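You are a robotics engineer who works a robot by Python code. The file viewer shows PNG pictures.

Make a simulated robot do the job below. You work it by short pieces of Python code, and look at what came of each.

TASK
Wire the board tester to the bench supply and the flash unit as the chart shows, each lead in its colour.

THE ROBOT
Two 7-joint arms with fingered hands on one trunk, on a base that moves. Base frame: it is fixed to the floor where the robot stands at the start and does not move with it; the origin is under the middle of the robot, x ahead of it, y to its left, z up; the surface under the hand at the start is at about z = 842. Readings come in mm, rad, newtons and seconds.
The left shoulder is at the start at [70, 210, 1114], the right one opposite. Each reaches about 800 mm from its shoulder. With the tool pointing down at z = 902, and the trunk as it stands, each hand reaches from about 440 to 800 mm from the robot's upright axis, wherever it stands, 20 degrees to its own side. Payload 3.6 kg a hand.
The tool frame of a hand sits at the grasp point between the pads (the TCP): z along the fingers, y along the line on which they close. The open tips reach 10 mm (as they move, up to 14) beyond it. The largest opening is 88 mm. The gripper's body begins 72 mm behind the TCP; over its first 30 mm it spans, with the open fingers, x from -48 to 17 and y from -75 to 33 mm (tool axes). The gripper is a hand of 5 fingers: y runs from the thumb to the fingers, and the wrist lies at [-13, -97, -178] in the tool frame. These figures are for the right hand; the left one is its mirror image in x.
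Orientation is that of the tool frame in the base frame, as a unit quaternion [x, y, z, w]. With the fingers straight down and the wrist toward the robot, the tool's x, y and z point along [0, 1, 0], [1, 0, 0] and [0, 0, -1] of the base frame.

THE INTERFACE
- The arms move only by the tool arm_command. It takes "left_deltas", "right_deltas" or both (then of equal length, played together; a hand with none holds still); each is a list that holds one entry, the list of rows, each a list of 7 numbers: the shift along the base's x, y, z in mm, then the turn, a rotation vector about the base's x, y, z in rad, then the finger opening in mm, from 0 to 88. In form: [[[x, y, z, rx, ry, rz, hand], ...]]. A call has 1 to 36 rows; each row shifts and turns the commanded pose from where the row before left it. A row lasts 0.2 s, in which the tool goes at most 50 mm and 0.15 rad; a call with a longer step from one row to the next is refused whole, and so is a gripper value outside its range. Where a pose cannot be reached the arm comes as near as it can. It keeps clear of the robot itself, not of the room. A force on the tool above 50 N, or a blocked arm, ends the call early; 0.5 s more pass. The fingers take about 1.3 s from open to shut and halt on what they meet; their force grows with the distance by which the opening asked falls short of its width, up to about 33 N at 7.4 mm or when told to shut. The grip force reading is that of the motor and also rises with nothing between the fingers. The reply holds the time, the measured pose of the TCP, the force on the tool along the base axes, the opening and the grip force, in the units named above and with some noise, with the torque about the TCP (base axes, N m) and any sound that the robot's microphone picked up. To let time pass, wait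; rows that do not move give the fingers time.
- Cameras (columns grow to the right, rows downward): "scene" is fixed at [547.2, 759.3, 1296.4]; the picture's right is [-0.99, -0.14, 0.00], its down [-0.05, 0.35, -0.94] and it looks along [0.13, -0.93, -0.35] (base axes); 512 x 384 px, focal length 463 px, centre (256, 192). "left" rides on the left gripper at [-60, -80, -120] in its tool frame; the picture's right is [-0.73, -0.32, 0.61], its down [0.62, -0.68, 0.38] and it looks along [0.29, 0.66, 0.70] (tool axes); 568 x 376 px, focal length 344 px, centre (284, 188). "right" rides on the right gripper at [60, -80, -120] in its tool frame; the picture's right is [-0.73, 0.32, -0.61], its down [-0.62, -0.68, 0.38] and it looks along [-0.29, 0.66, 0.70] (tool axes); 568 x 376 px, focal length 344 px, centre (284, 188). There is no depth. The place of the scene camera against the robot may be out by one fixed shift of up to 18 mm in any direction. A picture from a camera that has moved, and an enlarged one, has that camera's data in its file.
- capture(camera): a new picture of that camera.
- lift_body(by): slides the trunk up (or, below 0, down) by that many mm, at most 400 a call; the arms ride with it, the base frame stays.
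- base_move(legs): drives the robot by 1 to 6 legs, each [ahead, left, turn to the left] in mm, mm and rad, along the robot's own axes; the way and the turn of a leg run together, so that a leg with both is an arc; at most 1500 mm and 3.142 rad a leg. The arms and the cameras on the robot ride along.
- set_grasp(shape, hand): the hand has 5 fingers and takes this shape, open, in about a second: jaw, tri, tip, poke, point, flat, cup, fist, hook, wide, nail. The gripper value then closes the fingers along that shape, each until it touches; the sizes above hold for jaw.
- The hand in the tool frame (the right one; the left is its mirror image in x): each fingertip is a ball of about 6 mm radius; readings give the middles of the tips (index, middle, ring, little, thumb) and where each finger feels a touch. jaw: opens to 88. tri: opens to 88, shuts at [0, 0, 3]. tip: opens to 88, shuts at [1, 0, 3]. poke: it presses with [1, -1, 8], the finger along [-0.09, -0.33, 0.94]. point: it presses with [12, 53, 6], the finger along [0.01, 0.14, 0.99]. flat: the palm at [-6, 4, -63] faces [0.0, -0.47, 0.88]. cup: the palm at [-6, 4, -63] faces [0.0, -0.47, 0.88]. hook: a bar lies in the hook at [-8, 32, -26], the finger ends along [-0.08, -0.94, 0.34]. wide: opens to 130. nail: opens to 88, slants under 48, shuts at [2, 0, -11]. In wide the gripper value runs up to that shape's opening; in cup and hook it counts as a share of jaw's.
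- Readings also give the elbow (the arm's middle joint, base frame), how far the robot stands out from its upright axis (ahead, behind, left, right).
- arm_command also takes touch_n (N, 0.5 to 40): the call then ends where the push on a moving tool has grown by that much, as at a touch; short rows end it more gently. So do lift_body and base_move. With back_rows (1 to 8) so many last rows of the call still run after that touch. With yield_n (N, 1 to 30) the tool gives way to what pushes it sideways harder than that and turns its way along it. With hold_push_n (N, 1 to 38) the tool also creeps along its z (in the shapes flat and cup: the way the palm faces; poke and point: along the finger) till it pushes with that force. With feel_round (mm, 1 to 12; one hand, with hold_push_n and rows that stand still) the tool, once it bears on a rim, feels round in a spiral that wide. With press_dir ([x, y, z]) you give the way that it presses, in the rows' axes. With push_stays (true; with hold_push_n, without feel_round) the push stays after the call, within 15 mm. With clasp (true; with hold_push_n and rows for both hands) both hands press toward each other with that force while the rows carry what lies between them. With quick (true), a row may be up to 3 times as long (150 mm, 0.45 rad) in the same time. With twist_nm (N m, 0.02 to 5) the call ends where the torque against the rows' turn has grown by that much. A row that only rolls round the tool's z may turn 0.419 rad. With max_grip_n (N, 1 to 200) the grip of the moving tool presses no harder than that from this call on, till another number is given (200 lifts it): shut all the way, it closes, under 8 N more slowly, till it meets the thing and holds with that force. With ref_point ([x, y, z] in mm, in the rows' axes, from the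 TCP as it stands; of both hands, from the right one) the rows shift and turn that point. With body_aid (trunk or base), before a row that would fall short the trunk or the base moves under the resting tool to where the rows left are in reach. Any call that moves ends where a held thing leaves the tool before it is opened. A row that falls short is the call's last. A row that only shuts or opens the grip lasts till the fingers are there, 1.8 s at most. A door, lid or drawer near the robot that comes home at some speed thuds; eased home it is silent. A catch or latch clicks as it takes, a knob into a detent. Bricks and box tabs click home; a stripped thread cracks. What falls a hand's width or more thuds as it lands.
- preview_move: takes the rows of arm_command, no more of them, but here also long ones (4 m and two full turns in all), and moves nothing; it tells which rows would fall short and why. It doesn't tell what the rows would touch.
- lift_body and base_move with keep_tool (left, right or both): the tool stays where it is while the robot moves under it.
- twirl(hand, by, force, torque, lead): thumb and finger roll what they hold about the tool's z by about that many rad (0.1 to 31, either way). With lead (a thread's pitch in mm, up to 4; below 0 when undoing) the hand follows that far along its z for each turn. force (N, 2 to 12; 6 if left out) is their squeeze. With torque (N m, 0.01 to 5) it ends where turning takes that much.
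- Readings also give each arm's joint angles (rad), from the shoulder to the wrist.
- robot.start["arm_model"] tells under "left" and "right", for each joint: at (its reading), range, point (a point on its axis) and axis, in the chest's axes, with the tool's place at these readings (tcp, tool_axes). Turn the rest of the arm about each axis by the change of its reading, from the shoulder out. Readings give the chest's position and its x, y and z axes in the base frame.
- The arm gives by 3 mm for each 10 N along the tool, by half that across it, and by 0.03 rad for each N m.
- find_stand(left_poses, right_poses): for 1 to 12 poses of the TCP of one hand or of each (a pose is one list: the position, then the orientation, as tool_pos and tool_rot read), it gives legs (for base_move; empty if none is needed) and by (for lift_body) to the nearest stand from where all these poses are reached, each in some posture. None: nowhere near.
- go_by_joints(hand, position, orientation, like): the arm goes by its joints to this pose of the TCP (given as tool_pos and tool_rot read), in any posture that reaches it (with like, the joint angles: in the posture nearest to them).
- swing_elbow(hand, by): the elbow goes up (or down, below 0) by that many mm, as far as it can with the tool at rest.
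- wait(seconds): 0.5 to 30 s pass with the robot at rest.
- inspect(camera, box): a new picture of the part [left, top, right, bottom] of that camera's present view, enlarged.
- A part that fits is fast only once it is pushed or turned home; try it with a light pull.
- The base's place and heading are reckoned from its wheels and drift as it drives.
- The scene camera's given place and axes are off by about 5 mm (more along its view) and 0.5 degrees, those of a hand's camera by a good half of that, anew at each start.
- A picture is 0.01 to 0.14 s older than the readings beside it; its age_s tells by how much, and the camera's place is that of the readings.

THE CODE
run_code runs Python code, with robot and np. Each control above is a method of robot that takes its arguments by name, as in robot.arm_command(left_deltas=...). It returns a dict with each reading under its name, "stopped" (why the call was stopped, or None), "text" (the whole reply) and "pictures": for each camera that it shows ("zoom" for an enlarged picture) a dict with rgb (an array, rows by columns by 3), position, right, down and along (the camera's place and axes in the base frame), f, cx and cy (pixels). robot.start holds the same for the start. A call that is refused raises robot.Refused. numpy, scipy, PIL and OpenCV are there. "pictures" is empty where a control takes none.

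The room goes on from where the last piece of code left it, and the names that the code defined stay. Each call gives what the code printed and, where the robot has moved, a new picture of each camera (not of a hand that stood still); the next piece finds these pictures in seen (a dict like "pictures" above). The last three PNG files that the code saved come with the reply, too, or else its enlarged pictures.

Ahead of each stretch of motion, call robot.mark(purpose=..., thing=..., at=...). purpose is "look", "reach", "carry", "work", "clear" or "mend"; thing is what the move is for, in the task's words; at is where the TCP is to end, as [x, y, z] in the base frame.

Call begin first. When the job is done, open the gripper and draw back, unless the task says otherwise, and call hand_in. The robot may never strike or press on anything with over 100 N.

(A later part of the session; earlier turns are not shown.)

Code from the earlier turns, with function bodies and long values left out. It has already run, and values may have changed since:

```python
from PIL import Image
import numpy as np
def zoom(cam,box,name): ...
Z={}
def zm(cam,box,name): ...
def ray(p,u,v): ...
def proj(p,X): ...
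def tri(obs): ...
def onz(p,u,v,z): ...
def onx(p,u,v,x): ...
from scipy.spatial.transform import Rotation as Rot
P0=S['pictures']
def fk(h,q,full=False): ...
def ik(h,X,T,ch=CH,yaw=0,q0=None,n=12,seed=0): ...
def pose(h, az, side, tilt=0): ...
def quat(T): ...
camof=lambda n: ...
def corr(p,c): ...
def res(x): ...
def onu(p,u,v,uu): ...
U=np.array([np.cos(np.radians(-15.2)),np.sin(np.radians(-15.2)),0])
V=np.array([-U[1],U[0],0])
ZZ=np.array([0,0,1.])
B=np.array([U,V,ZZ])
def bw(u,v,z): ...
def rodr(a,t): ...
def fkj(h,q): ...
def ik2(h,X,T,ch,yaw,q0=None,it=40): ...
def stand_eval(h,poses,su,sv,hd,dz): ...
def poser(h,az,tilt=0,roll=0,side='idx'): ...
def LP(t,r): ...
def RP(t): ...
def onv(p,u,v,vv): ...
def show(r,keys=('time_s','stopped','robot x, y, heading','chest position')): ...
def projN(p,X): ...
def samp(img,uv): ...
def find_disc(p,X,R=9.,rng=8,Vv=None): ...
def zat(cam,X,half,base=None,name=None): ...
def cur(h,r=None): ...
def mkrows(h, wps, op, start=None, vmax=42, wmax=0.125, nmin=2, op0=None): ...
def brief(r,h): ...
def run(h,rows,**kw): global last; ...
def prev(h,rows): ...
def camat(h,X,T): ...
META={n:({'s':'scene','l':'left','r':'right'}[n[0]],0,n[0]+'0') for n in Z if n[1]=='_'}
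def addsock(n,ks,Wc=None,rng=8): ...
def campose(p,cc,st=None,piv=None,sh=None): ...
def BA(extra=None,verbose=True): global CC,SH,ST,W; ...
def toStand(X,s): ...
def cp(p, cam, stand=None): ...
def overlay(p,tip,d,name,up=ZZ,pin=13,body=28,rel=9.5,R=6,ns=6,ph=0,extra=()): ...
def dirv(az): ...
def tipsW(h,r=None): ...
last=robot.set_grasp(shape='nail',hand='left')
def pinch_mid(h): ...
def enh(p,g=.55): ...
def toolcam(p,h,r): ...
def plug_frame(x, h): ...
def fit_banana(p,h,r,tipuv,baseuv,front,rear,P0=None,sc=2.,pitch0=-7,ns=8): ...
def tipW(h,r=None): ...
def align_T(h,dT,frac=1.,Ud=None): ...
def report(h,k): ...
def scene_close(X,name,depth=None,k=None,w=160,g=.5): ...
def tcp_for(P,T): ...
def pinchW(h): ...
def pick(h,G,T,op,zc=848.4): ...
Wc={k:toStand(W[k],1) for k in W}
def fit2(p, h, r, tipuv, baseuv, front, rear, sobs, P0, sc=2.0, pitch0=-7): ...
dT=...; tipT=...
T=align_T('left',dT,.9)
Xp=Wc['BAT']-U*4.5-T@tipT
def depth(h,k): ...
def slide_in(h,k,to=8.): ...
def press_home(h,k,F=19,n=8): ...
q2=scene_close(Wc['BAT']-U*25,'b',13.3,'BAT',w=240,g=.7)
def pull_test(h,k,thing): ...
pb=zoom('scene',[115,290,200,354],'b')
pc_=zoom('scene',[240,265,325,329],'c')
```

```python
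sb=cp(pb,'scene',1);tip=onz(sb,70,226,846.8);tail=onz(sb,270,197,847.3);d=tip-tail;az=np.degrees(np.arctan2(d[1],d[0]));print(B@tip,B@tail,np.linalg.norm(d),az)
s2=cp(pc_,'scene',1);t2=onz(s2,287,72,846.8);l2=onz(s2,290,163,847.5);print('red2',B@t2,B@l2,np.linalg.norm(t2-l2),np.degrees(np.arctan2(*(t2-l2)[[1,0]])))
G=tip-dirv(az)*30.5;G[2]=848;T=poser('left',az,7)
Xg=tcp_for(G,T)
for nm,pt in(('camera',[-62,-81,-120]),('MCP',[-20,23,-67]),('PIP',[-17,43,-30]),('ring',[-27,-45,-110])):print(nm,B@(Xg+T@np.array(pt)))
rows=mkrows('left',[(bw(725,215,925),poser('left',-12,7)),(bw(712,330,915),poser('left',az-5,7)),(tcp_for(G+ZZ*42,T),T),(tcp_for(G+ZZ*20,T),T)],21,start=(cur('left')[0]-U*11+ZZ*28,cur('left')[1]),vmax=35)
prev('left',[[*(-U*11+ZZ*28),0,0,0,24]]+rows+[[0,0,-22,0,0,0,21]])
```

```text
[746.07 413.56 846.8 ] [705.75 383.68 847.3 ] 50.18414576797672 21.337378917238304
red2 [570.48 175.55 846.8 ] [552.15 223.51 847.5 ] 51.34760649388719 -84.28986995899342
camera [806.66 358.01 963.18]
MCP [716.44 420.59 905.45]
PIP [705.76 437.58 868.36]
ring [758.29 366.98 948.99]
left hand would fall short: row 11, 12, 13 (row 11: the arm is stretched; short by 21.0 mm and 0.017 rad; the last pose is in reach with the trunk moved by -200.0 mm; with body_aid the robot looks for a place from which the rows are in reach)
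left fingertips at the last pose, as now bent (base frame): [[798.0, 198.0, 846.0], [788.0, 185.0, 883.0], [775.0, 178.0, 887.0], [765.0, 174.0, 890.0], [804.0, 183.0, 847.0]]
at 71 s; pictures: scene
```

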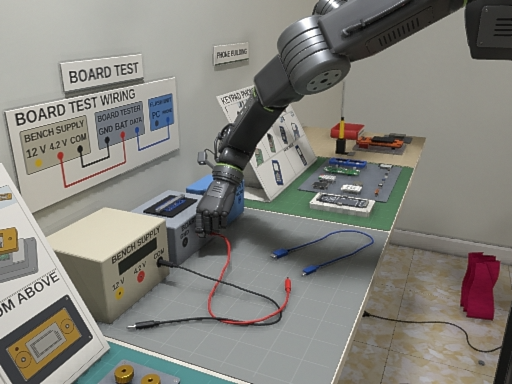

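```python
for a_,tl in((21,13),(21,15),(17,13),(17,15),(17,17)):
    T=poser('left',a_,tl);Xg=tcp_for(G,T)
    rows=mkrows('left',[(bw(725,215,925),poser('left',-12,7)),(bw(712,330,915),poser('left',a_-5,tl)),(tcp_for(G+ZZ*42,T),T),(tcp_for(G+ZZ*20,T),T)],21,start=(cur('left')[0]-U*11+ZZ*28,cur('left')[1]),vmax=35)
    print(a_,tl,'camera',B@(Xg+T@np.array([-62,-81,-120])),robot.preview_move(left_deltas=[[[*(-U*11+ZZ*28),0,0,0,24]]+rows+[[0,0,-22,0,0,0,21]]])['text'].split('\n')[0])
    print([round(ik2('left',Xg,T,np.array(last['chest position'])-ZZ*dz,-.271)[0],2) for dz in(0,20,40,60)])
```

```text
21 13 camera [796.52 350.25 967.37] left hand would fall short: row 11, 12, 13 (row 11: the arm is stretched; short by 6.0 mm and 0.0 rad; the last pose is in reach with the trunk moved by -150.0 mm; with body_aid the robot looks for a place from which the rows are in reach)
[-1, -1, -1, np.float64(0.26)]
21 15 camera [793.14 347.77 968.47] left hand would fall short: row 12, 13 (row 12: the arm is stretched; short by 15.0 mm and 0.0 rad; the last pose is in reach with the trunk moved by -150.0 mm; with body_aid the robot looks for a place from which the rows are in reach)
[-1, -1, np.float64(0.27), np.float64(0.26)]
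17 13 camera [793.18 345.13 967.37] left hand would fall short: row 12, 13 (row 12: the arm is stretched; short by 11.0 mm and 0.0 rad; the last pose is in reach with the trunk moved by -150.0 mm; with body_aid the robot looks for a place from which the rows are in reach)
[-1, -1, np.float64(0.33), np.float64(0.28)]
17 15 camera [789.64 342.9  968.47] left hand would fall short: row 12, 13 (row 12: the arm is stretched; short by 6.0 mm and 0.0 rad; the last pose is in reach with the trunk moved by -150.0 mm; with body_aid the robot looks for a place from which the rows are in reach)
[-1, -1, np.float64(0.33), np.float64(0.28)]
17 17 camera [786.07 340.65 969.43] left hand would fall short: row 13 (row 13: the arm is stretched; short by 22.0 mm and 0.0 rad; the last pose is in reach with the trunk moved by -100.0 mm; with body_aid the robot looks for a place from which the rows are in reach)
[-1, np.float64(0.22), np.float64(0.33), np.float64(0.27)]
at 71 s; pictures: scene
```

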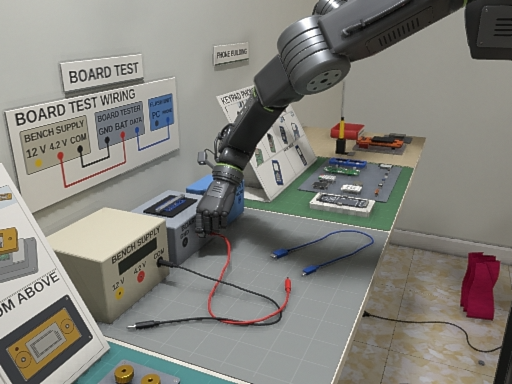

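```python
ch=np.array(last['chest position'])
PS=[(tcp_for(G,poser('left',19,14)),poser('left',19,14))]+[(tcp_for(Wc['GND']-U*u_,poser('left',-15,14)),poser('left',-15,14)) for u_ in(50,15)]+[(tcp_for(bw(560,205,848),poser('left',-84,7)),poser('left',-84,7))]+[(tcp_for(Wc['4.2']-U*u_,poser('left',-15,7)),poser('left',-15,7)) for u_ in(50,15)]
for du,dv,dz in((0,0,0),(0,0,-50),(0,0,-70),(0,0,-100),(0,60,0),(30,30,0),(50,0,0)):
    print((du,dv,dz),[(round(float(r[0]),2),r[2]) for r in [ik2('left',X,T_,ch+bw(du,dv,dz),-.271) for X,T_ in PS]])
```

```text
(0, 0, 0) [(-1.0, 3), (0.12, 5), (0.2, 5), (0.61, 5), (0.37, 5), (0.43, 5)]
(0, 0, -50) [(0.29, 5), (0.08, 5), (0.14, 5), (0.56, 5), (0.28, 5), (0.33, 5)]
(0, 0, -70) [(0.25, 5), (0.06, 5), (0.13, 5), (0.51, 3), (0.25, 5), (0.29, 5)]
(0, 0, -100) [(0.2, 5), (0.05, 5), (0.11, 5), (0.4, 3), (0.21, 5), (0.25, 5)]
(0, 60, 0) [(-1.0, 3), (0.06, 5), (0.15, 5), (0.44, 5), (0.27, 5), (0.33, 5)]
(30, 30, 0) [(0.31, 6), (0.02, 5), (0.1, 5), (0.48, 5), (0.27, 5), (0.32, 5)]
(50, 0, 0) [(0.3, 6), (0.02, 5), (0.09, 5), (0.53, 5), (0.3, 5), (0.35, 5)]
at 71 s; pictures: none, as the robot has not moved
```

```python
def release(h,k,thing,op=24):
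    X,Tm=cur(h);e=tipW(h)-Wc[k];cv=-V*(e@V)*.4
    robot.mark(purpose='clear',thing=thing,at=(X-U*12+ZZ*28).tolist())
    return [[*(U*.7+cv),0,0,0,op],[0,0,0,0,0,0,op],[*(-U*2+ZZ*8),0,0,0,op],[*(-U*10+ZZ*20),0,0,0,op]]
run('left',release('left','BAT','red lead plug in BAT'),max_grip_n=5)
T=poser('left',20,14)
robot.mark(purpose='reach',thing='black lead, free plug',at=tcp_for(G,T).tolist())
rows=mkrows('left',[(bw(722,230,928),poser('left',-8,9)),(tcp_for(G+ZZ*92,T),T)],21,vmax=40)
pv=robot.preview_move(left_deltas=[rows])['text'];print(pv)
if pv.startswith('every'):
    run('left',rows);print(B@(pinchW('left')-G))
    last=robot.lift_body(by=-70);brief(last,'left');print(B@(pinchW('left')-G),np.degrees(B@Rot.from_matrix(cur('left')[1]@T.T).as_rotvec()))
    prev('left',[[0,0,-24,0,0,0,21]])
    p=zoom('left',[215,165,375,305],'a');q=scene_close(Wc['BAT']-U*20,'b',13.3,'BAT',w=240,g=.8)
    c_=robot.capture(camera='left')['pictures']['left'];ps=zat('scene',cp(c_,'left')['position'],42,base=P0['scene'],name='c');print(B@cp(c_,'left')['position'])
```

```text
t 73.7 stopped None uvz [745.02 135.17 900.5 ] F [-0.21 -0.37  0.8 ] open 25.0 grip 0.1 q [1.194, 0.384, -2.039, 1.1, 1.026, -1.382, 2.691]
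left_fingertips: [[-1.6, 17.9, -11.2], [7.4, -4.1, -40.4], [21.2, -6.6, -46.5], [30.2, -6.7, -52.0], [-2.3, -19.1, -12.2]]
left joints allow a turn about the tool's z of: [3.665, -0.698]
every row is in reach
left fingertips at the last pose, as now bent (base frame): [[793.0, 210.0, 942.0], [786.0, 184.0, 968.0], [773.0, 177.0, 971.0], [764.0, 173.0, 974.0], [806.0, 175.0, 943.0]]
t 76.3 stopped None uvz [720.33 398.82 929.7 ] F [ 0.07  0.12 -0.5 ] open 19.7 grip 0.0 q [1.185, 0.742, -1.986, 0.853, 1.159, -1.253, 2.691]
left_fingertips: [[-1.1, 16.1, -10.0], [7.4, -4.1, -40.4], [21.2, -6.6, -46.5], [30.2, -6.7, -52.0], [-1.9, -17.4, -10.8]]
left joints allow a turn about the tool's z of: [2.094, -0.349]
[-1.54  2.87 93.2 ]
t 77.6 stopped None uvz [720.93 397.01 862.2 ] F [ 0.59 -0.25 -0.2 ] open 19.7 grip 0.1 q [1.204, 0.738, -2.025, 0.859, 1.183, -1.243, 2.697]
left_fingertips: [[-1.1, 16.1, -10.0], [7.4, -4.1, -40.4], [21.2, -6.6, -46.5], [30.2, -6.7, -52.0], [-1.9, -17.4, -10.8]]
[-0.95  1.06 25.7 ] [-0.19  0.03  0.18]
every row is in reach
left fingertips at the last pose, as now bent (base frame): [[793.0, 209.0, 847.0], [785.0, 185.0, 874.0], [771.0, 178.0, 877.0], [762.0, 173.0, 880.0], [804.0, 178.0, 848.0]]
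[790.06 351.65 994.56]
at 78 s; pictures: scene, right, left, a.png, b.png, c.png
```

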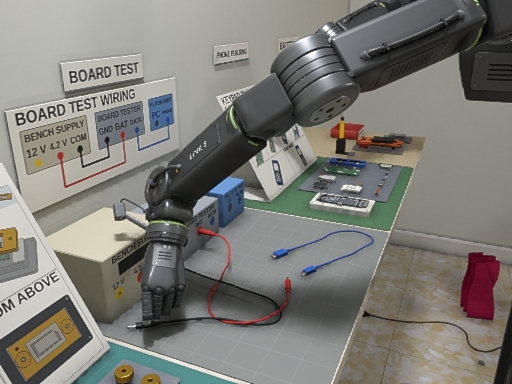

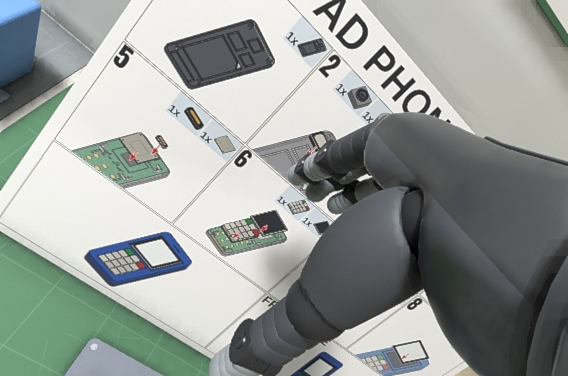

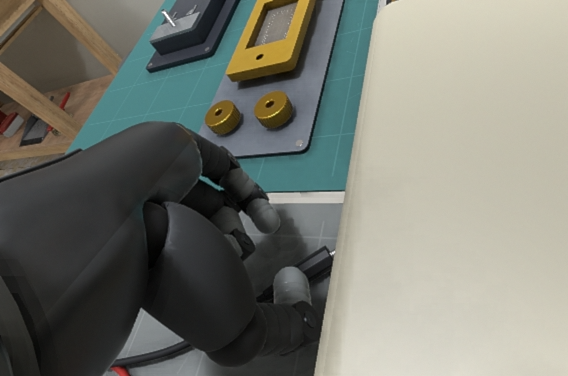

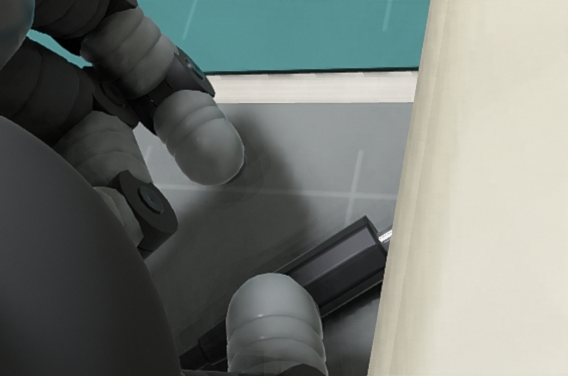

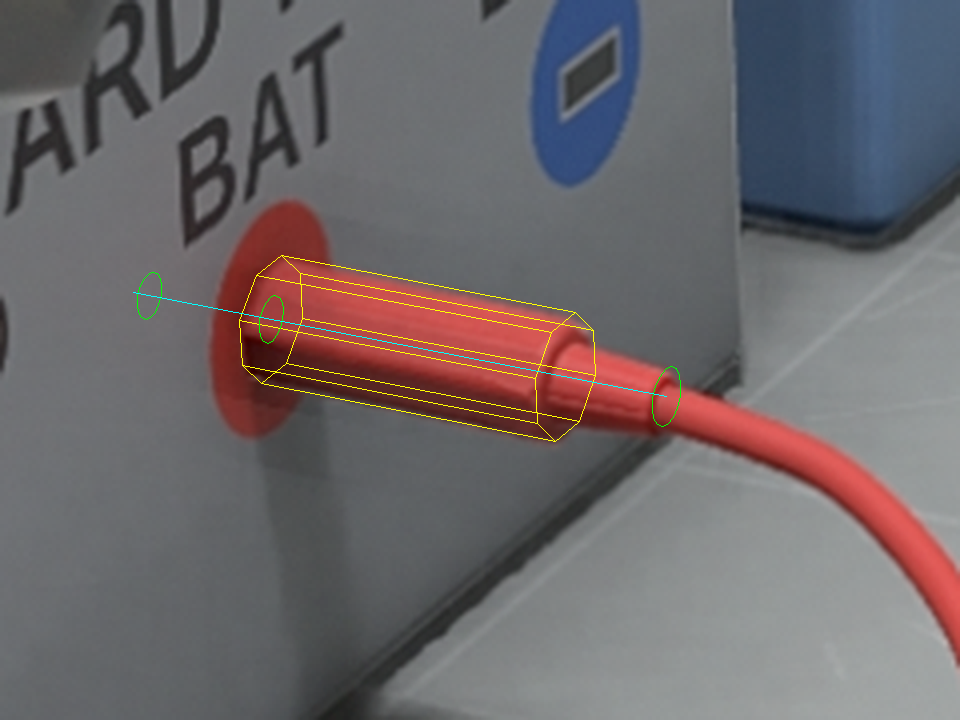

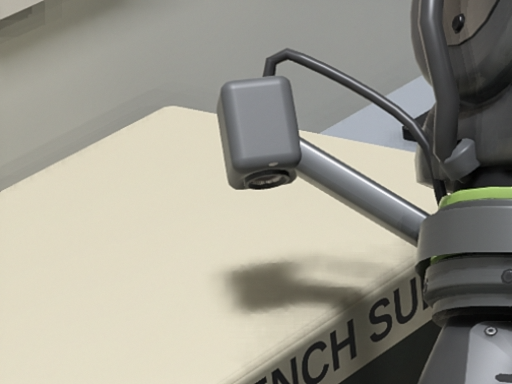

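```python
overlay(enh(cp(p,'left'),.7),tip,dirv(az),'a',R=5.4,ns=8,ph=np.pi/8,pin=13.3)
ps=zoom('scene',[115,290,200,354],'b');overlay(enh(cp(ps,'scene',1),.7),tip,dirv(az),'b',R=5.4,ns=8,ph=np.pi/8,pin=13.3)
```

```text
at 78 s; pictures: a.png, b.png
```

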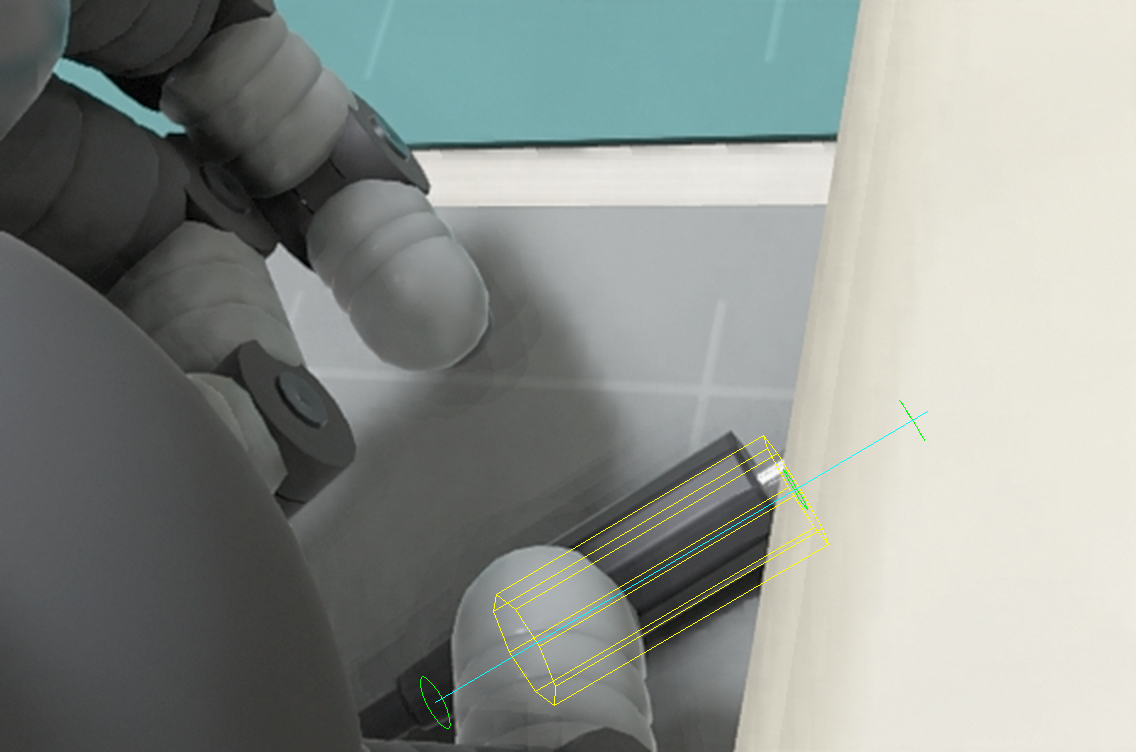

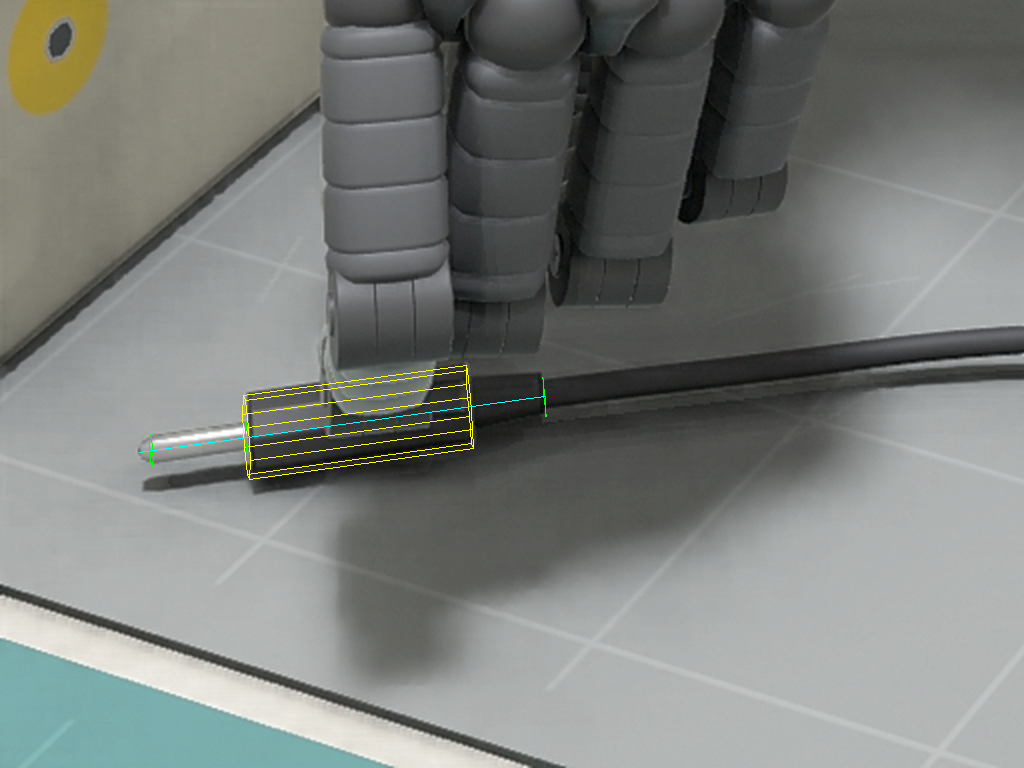

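```python
G=G+dirv(az+90)*1.2-dirv(az)*.5
ok=pick('left',G,T,21,zc=849)
t=last.get('left_touch')
if ok and t and t[0] and t[4]:
    robot.mark(purpose='carry',thing='black lead plug to GND',at=(Wc['GND']-U*18-ZZ*11).tolist())
    run('left',[[0,0,5,0,0,0,0],[0,0,8,0,0,0,0],[0,0,8,0,0,0,0]])
ps=zat('scene',pinchW('left'),42,base=P0['scene'],name='c')
```

```text
t 79.4 stopped None uvz [719.46 396.3  837.8 ] F [ 0.14 -0.89 -0.4 ] open 19.7 grip 0.0 q [1.131, 0.672, -2.002, 0.724, 1.199, -1.196, 2.66]
left_fingertips: [[-1.1, 16.1, -10.0], [7.4, -4.1, -40.4], [21.2, -6.6, -46.5], [30.2, -6.7, -52.0], [-1.9, -17.4, -10.8]]
left joints allow a turn about the tool's z of: [2.094, -0.175]
  off [-1.3  -0.32  1.3 ]
t 80.4 stopped None uvz [722.03 396.79 838.  ] F [-0.19 -0.05  3.  ] open 21.1 grip 0.0 q [1.126, 0.663, -1.998, 0.705, 1.203, -1.192, 2.651]
left_mean force: [-0.09, -0.02, 2.0]
left_fingertips: [[-1.9, 17.0, -10.4], [7.4, -4.1, -40.4], [21.2, -6.6, -46.5], [30.2, -6.7, -52.0], [-1.4, -16.7, -11.7]]
left_touch: [[2.3, 13.6, -4.9], -, -, -, [1.6, -13.3, -5.7]]
left joints allow a turn about the tool's z of: [2.094, -0.175]
  off [1.27 0.17 1.5 ]
t 81.7 stopped None uvz [721.49 396.85 837.6 ] F [0.71 0.81 0.5 ] open 8.2 grip 5.4 q [1.124, 0.661, -1.998, 0.705, 1.203, -1.192, 2.651]
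left_mean force: [0.12, -0.01, 1.57]
left_fingertips: [[-2.4, 7.8, -11.4], [7.2, -2.2, -43.4], [21.0, -6.1, -49.5], [30.3, -7.6, -53.9], [-2.6, -12.6, -13.6]]
left_touch: [[-2.3, 5.2, -10.0], -, -, -, [-1.9, -7.1, -12.1]]
left joints allow a turn about the tool's z of: [2.094, -0.175]
t 83.0 stopped None uvz [720.77 396.45 856.3 ] F [-0.72 -0.4   1.  ] open 6.4 grip 2.6 q [1.185, 0.731, -2.0, 0.841, 1.171, -1.243, 2.691]
left_fingertips: [[-3.1, 7.2, -9.7], [7.7, -2.8, -46.2], [20.7, -4.1, -51.8], [30.8, -6.0, -56.1], [-2.0, -12.0, -12.1]]
left_touch: [[-3.3, 2.1, -9.9], -, -, -, [-2.4, -7.4, -11.2]]
left joints allow a turn about the tool's z of: [2.094, -0.349]
at 83 s; pictures: scene, left, c.png
```

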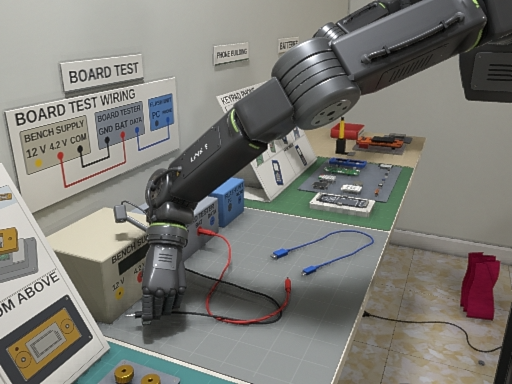

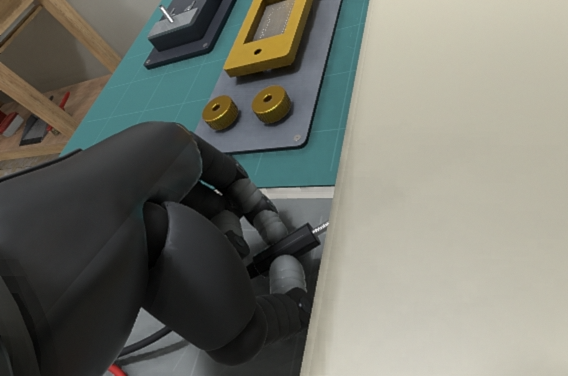

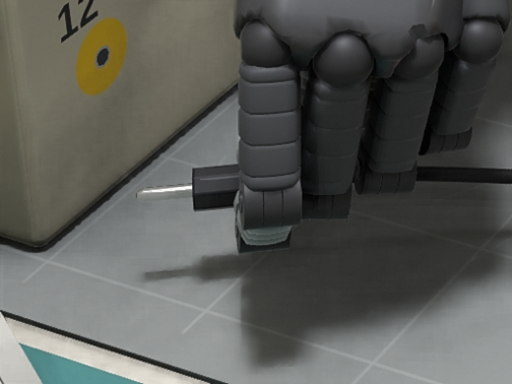

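```python
run('left',[[*(-U*3+ZZ*4),0,0,0,0],[*(-U*4+ZZ*4),0,0,0,0]],max_grip_n=18)
last=robot.lift_body(by=60);brief(last,'left')
tipT=np.array([-2.5,-1.5,-10.7])+31*np.array([-np.cos(np.radians(14)),0,np.sin(np.radians(14))]);dT=np.array([-np.cos(np.radians(14)),0,np.sin(np.radians(14))])
T=poser('left',-15.2,14);Xp=Wc['GND']-U*21-T@tipT
T1=poser('left',-5,14)
rows=mkrows('left',[(tcp_for(bw(716,280,922),T1),T1),(tcp_for(bw(720,205,900),T),T),(Xp,T)],0,vmax=28)
pv=robot.preview_move(left_deltas=[rows+[[*(U*38),0,0,0,0]]])['text'];print(len(rows),pv)
if pv.startswith('every row') and last['stopped'] is None:
    run('left',rows);report('left','GND')
    p=zoom('left',[240,185,360,290],'a');Image.fromarray(enh(p,.55)['rgb']).resize((1136,752),Image.LANCZOS).save('a.png')
    q2=scene_close(Wc['GND']-U*40,'b',None,'GND',w=240,g=.6)
    Z['l8']=zoom('left',[300,100,520,330],'c');META['l8']=('left',1,'l8')
```

```text
t 84.0 stopped None uvz [712.92 397.11 865.4 ] F [ 0.46 -0.18 -0.1 ] open 4.9 grip 7.7 q [1.21, 0.777, -2.005, 0.929, 1.152, -1.265, 2.724]
left_fingertips: [[-3.4, 7.9, -9.4], [7.3, -1.5, -48.9], [20.5, -4.2, -54.3], [30.5, -5.2, -59.2], [-2.7, -10.9, -11.5]]
left_touch: [[-3.1, 2.6, -10.4], -, -, -, [-1.9, -6.7, -9.8]]
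left joints allow a turn about the tool's z of: [2.094, -0.524]
t 85.5 stopped None uvz [713.59 396.57 922.9 ] F [-0.07  1.02 -0.1 ] open 4.8 grip 8.0 q [1.216, 0.775, -2.025, 0.929, 1.162, -1.258, 2.728]
left_fingertips: [[-3.4, 7.9, -9.4], [7.3, -1.5, -48.9], [20.5, -4.2, -54.3], [30.5, -5.2, -59.2], [-2.7, -10.9, -11.5]]
left_touch: [[-3.0, 3.2, -9.8], -, -, -, [-2.1, -6.7, -10.9]]
10 every row is in reach
left fingertips at the last pose, as now bent (base frame): [[789.0, -7.0, 885.0], [768.0, -11.0, 920.0], [753.0, -9.0, 923.0], [743.0, -7.0, 924.0], [783.0, -24.0, 887.0]]
t 88.9 stopped None uvz [726.02 195.6  874.1 ] F [ 0.05 -0.19 -0.3 ] open 5.8 grip 7.7 q [1.182, 0.571, -2.119, 1.297, 0.792, -1.255, 2.883]
left_fingertips: [[-3.2, 6.9, -10.8], [7.3, -1.5, -48.9], [20.5, -4.2, -54.3], [30.7, -5.3, -59.5], [-2.7, -10.9, -11.5]]
left_touch: [[-2.8, 3.1, -10.6], -, -, -, [-1.2, -6.5, -10.9]]
left joints allow a turn about the tool's z of: [2.269, -0.698]
tip-socket uvz [-20.19   3.12   1.54] dir [ 1. -0.  0.]
at 89 s; pictures: scene, right, left, a.png, b.png, c.png
```

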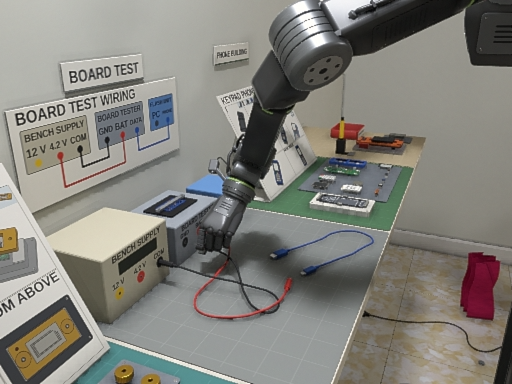

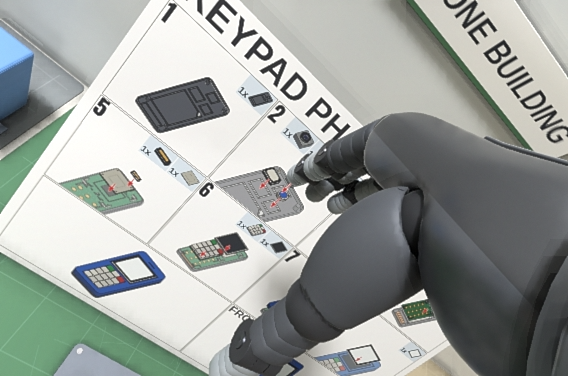

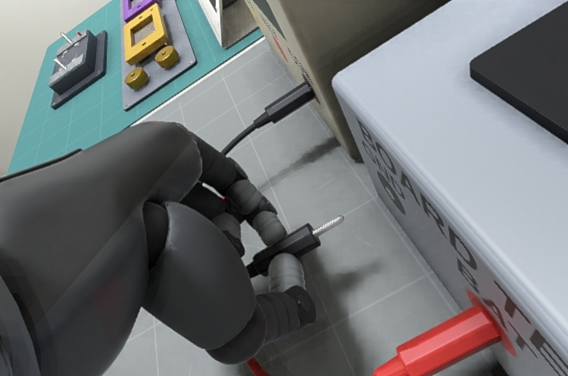

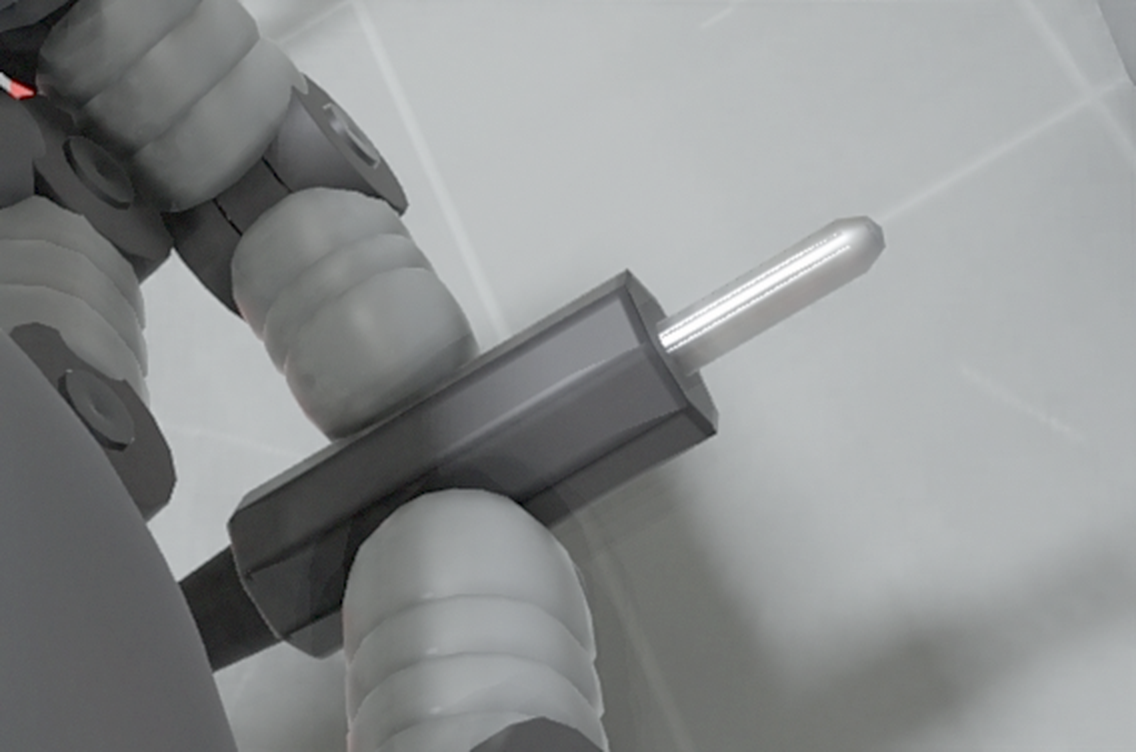

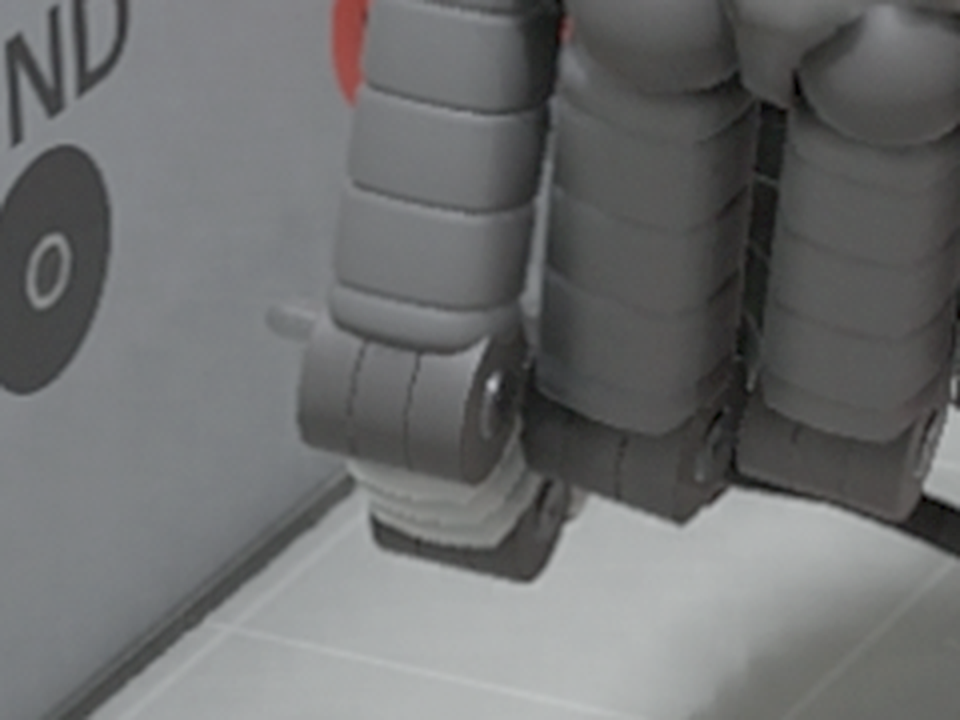

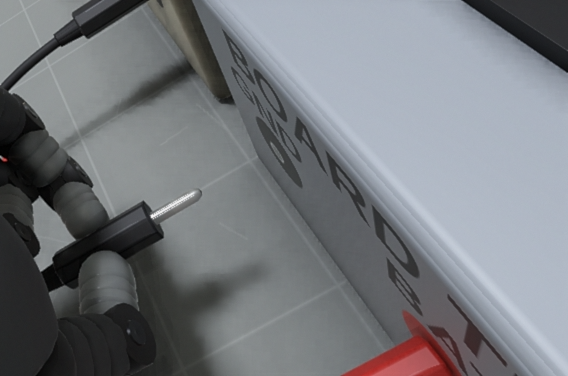

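```python
tipT,dT=fit2(p,'left',last,(877,230),(674,351),[(622,283),(646,342),(686,408),(712,435)],[(229,525),(243,578),(282,640),(318,657)],[(q2,0,(133,157),1.5)],np.array([-2.4,-1.7,-10.6]),pitch0=-14)
report('left','GND');print(np.degrees(B@(cur('left')[1]@dT)))
c8=cp(Z['l8'],'left');print(proj(c8,Wc['GND']),2*proj(q2,Wc['GND']))
Xt,e=tri([(cp(p,'left'),438.5,115),(q2,133,157)]);Xs,e2=tri([(c8,279,153),(q2,24,135)]);print(B@(Xt-Xs),e,e2,B@(Xs-Wc['GND']))
```

```text
cost 3.7 P [-2.38 -2.55 -9.56] s 29.7 pitch,yaw,roll [-12.32  -1.11  66.93] hand off [-0.03  0.04 -0.1 ] tip [-31.4   -3.11  -3.22]
tip-socket uvz [-21.38   1.55   1.17] dir [ 1.   -0.02  0.03]
[57.26 -1.16  1.81]
[279.84 154.59] [ 44.2  270.34]
[-21.12   1.35   0.9 ] [0.0, 0.0] [0.2, 0.2] [-0.16  0.24  0.22]
at 89 s; pictures: none, as the robot has not moved
```

```python
robot.mark(purpose='work',thing='black lead plug into GND',at=(Wc['GND']+U*13.3-cur('left')[1]@tipT).tolist())
T=align_T('left',dT,.8);Xp=Wc['GND']-U*4.5-T@tipT
run('left',mkrows('left',[(Xp,T)],0,vmax=7,nmin=3));report('left','GND')
q2=scene_close(Wc['GND']-U*25,'b',depth('left','GND'),'GND',w=240,g=.7);print(2*proj(q2,tipW('left')))
p=zoom('left',[240,185,360,290],'a');overlay(enh(cp(p,'left'),.6),Wc['GND']+U*depth('left','GND'),U,'a',R=5.4,ns=8,ph=np.pi/8,pin=13.3)
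```

```text
t 90.0 stopped None uvz [743.36 190.88 874.1 ] F [-0.61 -0.06  0.8 ] open 5.8 grip 8.2 q [1.173, 0.524, -2.091, 1.194, 0.843, -1.244, 2.806]
left_fingertips: [[-3.2, 6.9, -10.8], [7.3, -1.5, -48.9], [20.5, -4.2, -54.3], [30.7, -5.3, -59.5], [-2.7, -10.9, -11.5]]
left_touch: [[-3.0, 3.1, -10.9], -, -, -, [-1.8, -6.3, -11.2]]
left joints allow a turn about the tool's z of: [2.094, -1.222]
tip-socket uvz [-3.78 -3.01  0.48] dir [ 1.   -0.01  0.01]
[271.46 294.6 ]
at 90 s; pictures: scene, left, b.png, a.png
```

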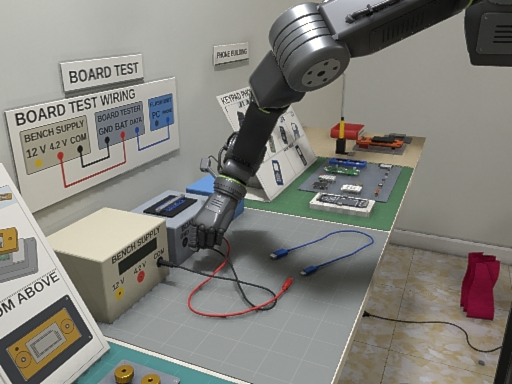

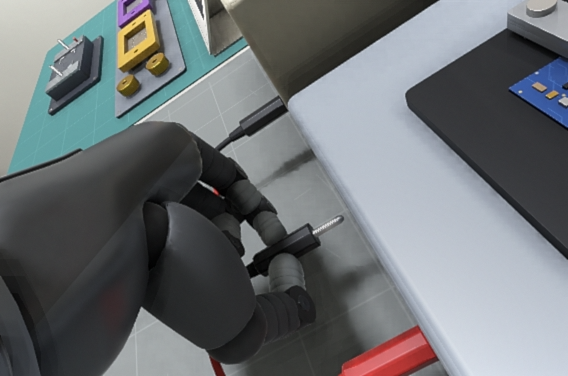

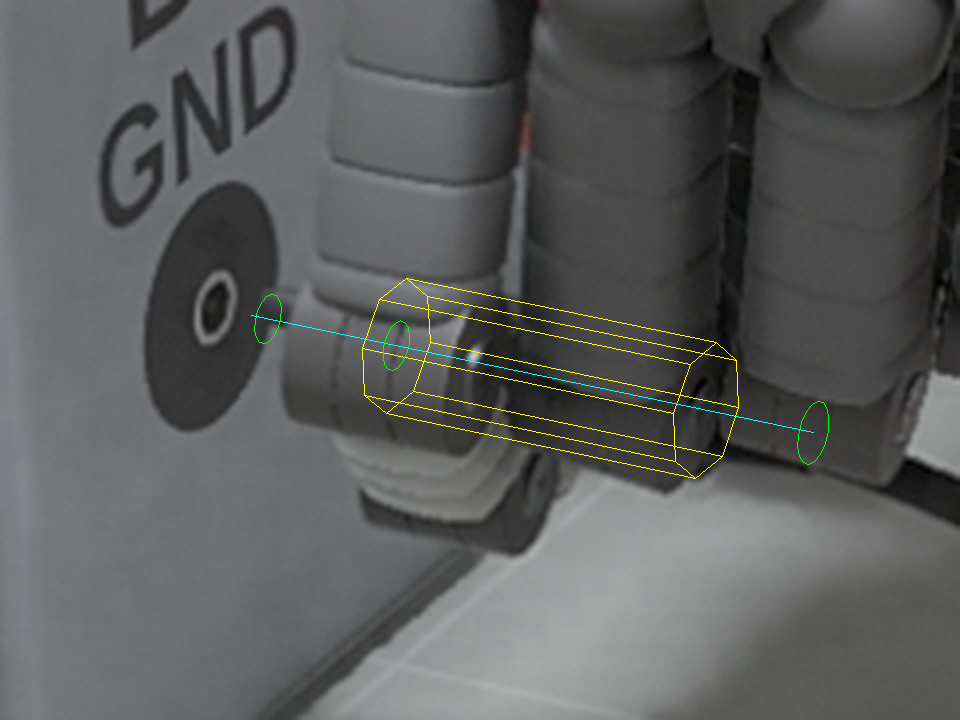

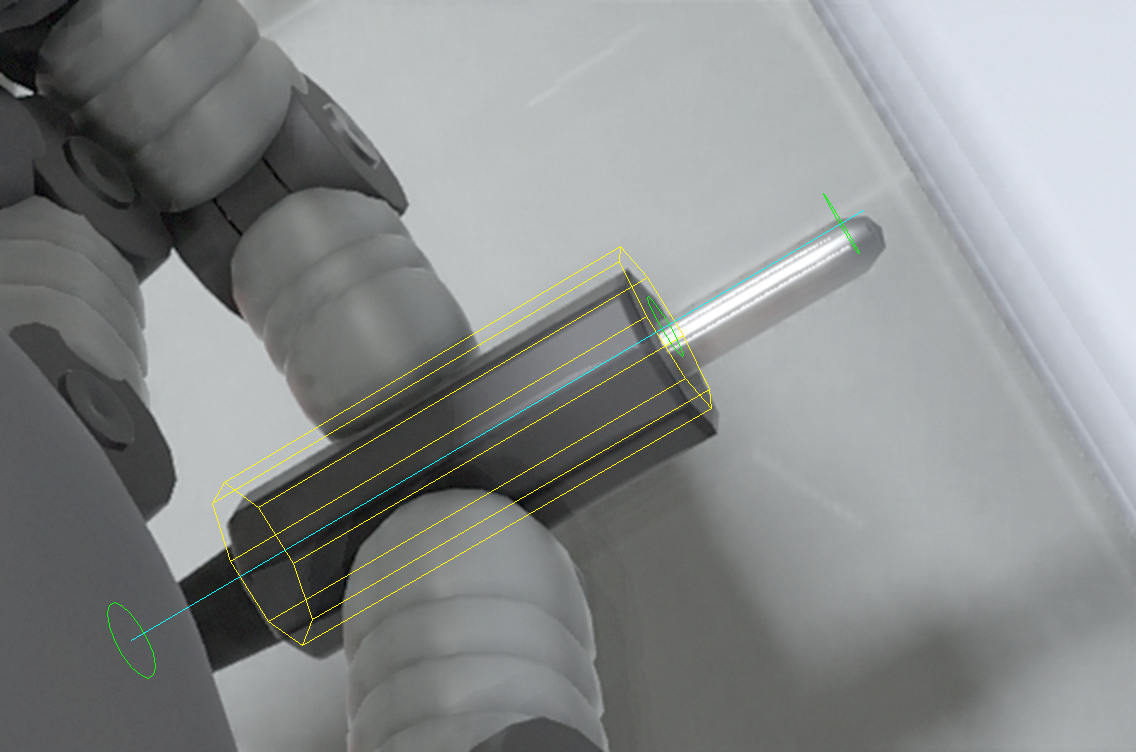

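```python
def trim(h,k,gain=.85,adv=1.):
    e=tipW(h)-Wc[k];c_=-(e-U*(e@U))*gain
    run(h,[[*(c_*.6+U*adv*.5),0,0,0,0],[*(c_*.4+U*adv*.5),0,0,0,0]]);report(h,k)
    e=tipW(h)-Wc[k];return np.linalg.norm(e-U*(e@U))
e=trim('left','GND')
if e<1.1:
    slide_in('left','GND')
    if depth('left','GND')>3: print(press_home('left','GND',n=10))
q2=scene_close(Wc['GND']-U*25,'b',min(13.3,depth('left','GND')),'GND',w=240,g=.7)
```

```text
t 91.0 stopped None uvz [743.7 194.6 873.4] F [ 0.08  0.85 -0.2 ] open 5.8 grip 8.6 q [1.171, 0.525, -2.089, 1.185, 0.843, -1.237, 2.8]
left_fingertips: [[-3.2, 6.9, -10.8], [7.3, -1.5, -48.9], [20.5, -4.2, -54.3], [30.7, -5.3, -59.5], [-2.7, -10.9, -11.5]]
left_touch: [[-3.0, 3.5, -10.9], -, -, -, [-2.3, -6.7, -11.0]]
left joints allow a turn about the tool's z of: [2.094, -1.222]
tip-socket uvz [-3.44  0.71 -0.22] dir [ 1.   -0.01  0.01]
t 92.8 stopped stopped in row 6 (left hand): the force on the tool changed by as much as was asked; the commanded pose now lies on the row's line, as far along as the tool got uvz [751.22 193.22 873.9 ] F [-2.1  -0.67  0.  ] open 4.4 grip 12.2 q [1.168, 0.51, -2.077, 1.145, 0.852, -1.23, 2.773]
left_fingertips: [[-2.5, 6.7, -10.1], [7.3, -1.5, -48.9], [20.5, -4.2, -54.3], [30.7, -5.3, -59.5], [-1.0, -10.2, -12.1]]
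left_touch: [[-3.1, 4.4, -10.6], -, -, -, [-1.9, -7.0, -11.2]]
left joints allow a turn about the tool's z of: [1.92, -1.047]
stopped in row 6 (left hand): the force on the tool changed by as much as was asked; the commanded pose now lies on the row's line, as far along as the tool got
tip-socket uvz [ 4.06 -0.66  0.35] dir [ 1.   -0.01  0.01]
t 95.0 stopped None uvz [757.87 194.3  873.1 ] F [-14.67  -1.7    1.  ] open 4.0 grip 24.6 q [1.155, 0.48, -2.063, 1.077, 0.867, -1.213, 2.733]
left_mean force: [-9.81, 2.06, 0.21]
left_fingertips: [[-2.5, 7.7, -11.4], [7.3, -1.5, -48.9], [20.5, -4.2, -54.3], [30.7, -5.3, -59.5], [-0.2, -10.3, -12.4]]
left_touch: [[-1.7, 4.4, -9.5], -, -, -, [1.0, -6.1, -11.0]]
left joints allow a turn about the tool's z of: [1.92, -0.873]
tip-socket uvz [10.73  0.41 -0.52] dir [ 1.   -0.01  0.01]
False
at 95 s; pictures: scene, left, b.png
```

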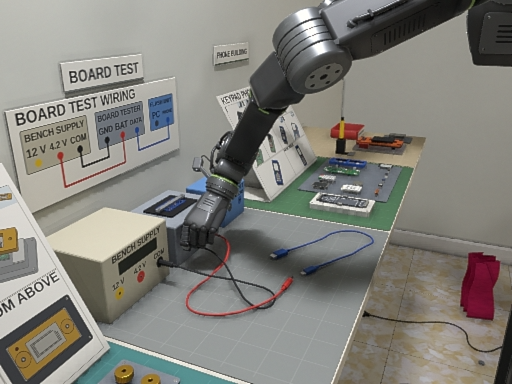

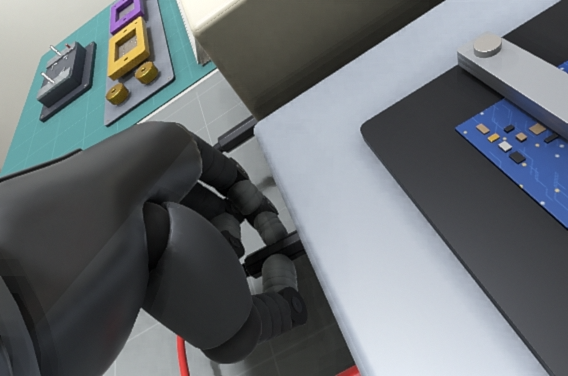

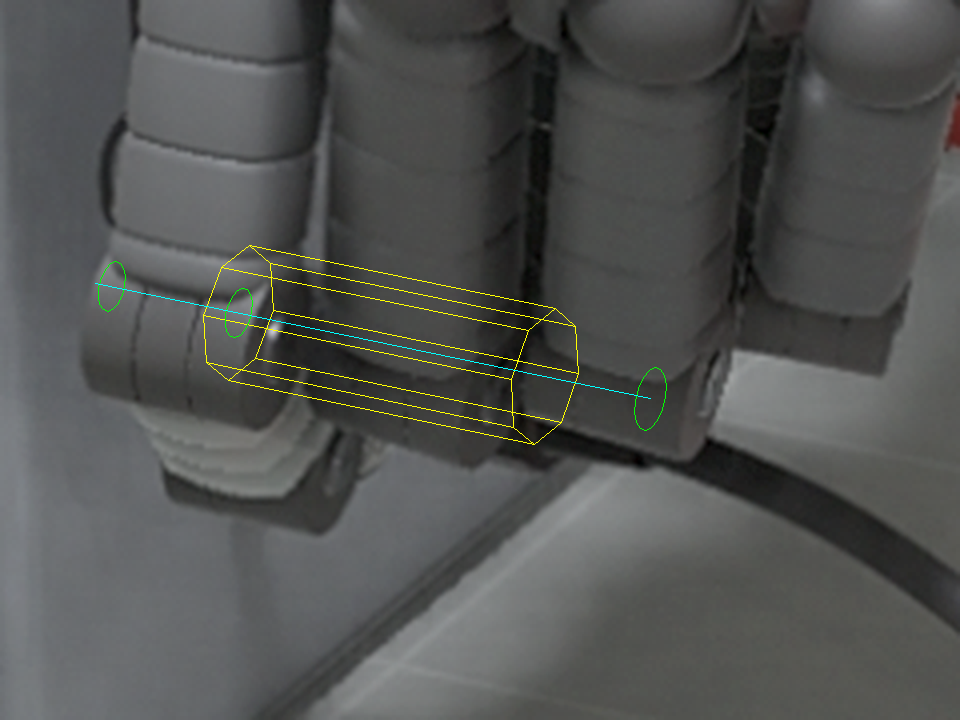

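```python
st=-V*.7+ZZ*.55
r=run('left',[[*st,0,0,0,0]]*2+[[0,0,0,0,0,0,0]]*5,hold_push_n=19,press_dir=U.tolist());report('left','GND')
q2=scene_close(Wc['GND']-U*25,'b',13.3,'GND',w=240,g=.6)
```

```text
t 96.9 stopped None uvz [763.55 191.7  873.6 ] F [-12.99  -1.77  -0.2 ] open 3.8 grip 25.2 q [1.152, 0.468, -2.054, 1.049, 0.876, -1.211, 2.714]
left_mean force: [-11.56, 2.54, -0.77]
left_fingertips: [[-3.1, 7.0, -10.5], [7.3, -1.5, -48.9], [20.5, -4.2, -54.3], [30.7, -5.3, -59.5], [-1.0, -9.6, -12.1]]
left_touch: [[-1.5, 3.4, -9.3], -, -, -, [-1.4, -5.9, -10.3]]
left joints allow a turn about the tool's z of: [1.92, -0.698]
heard: snap
tip-socket uvz [16.43 -2.2  -0.09] dir [ 1.   -0.01  0.01]
at 97 s; pictures: scene, left, b.png
```

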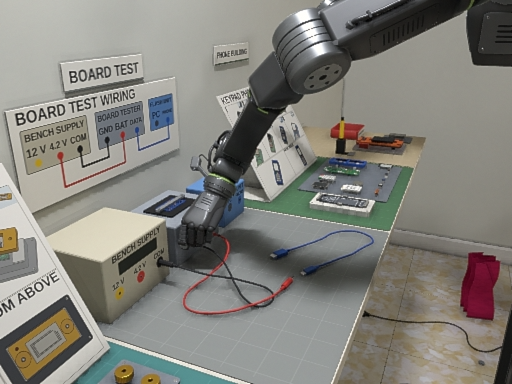

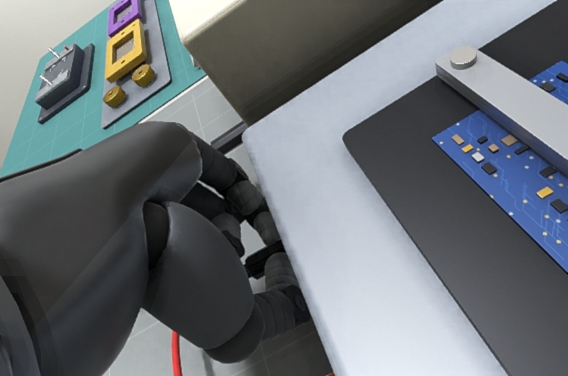

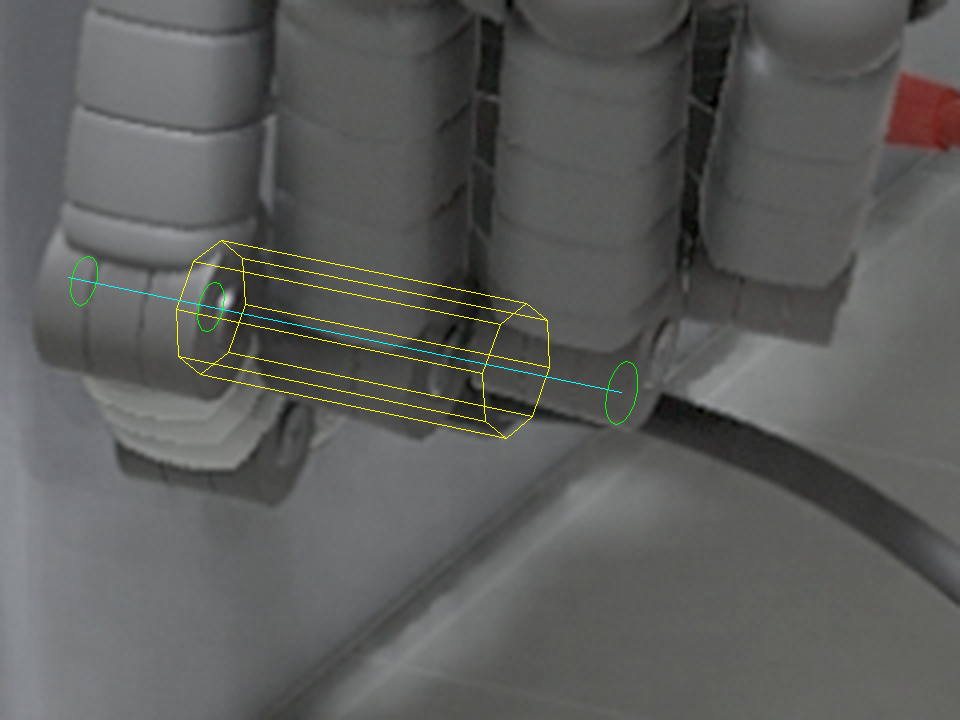

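```python
pull_test('left','GND','black lead plug in GND')
pa=zoom('scene',[150,220,310,340],'a');pc_=zoom('scene',[240,255,325,319],'c')
```

```text
t 98.4 stopped None uvz [760.26 191.22 874.9 ] F [ 3.71  0.08 -0.8 ] open 3.2 grip 24.8 q [1.159, 0.494, -2.056, 1.107, 0.853, -1.229, 2.744]
left_mean force: [-2.5, -0.5, -0.57]
left_fingertips: [[-2.9, 5.8, -10.2], [7.3, -1.5, -48.9], [20.5, -4.2, -54.3], [30.7, -5.3, -59.5], [-3.5, -10.7, -11.7]]
left_touch: [[-3.5, 2.8, -9.8], -, -, -, [-4.8, -7.3, -9.9]]
left joints allow a turn about the tool's z of: [1.92, -0.873]
tip-socket uvz [13.13 -2.68  1.26] dir [ 1.   -0.01  0.01]
at 98 s; pictures: scene, left, a.png, c.png
```

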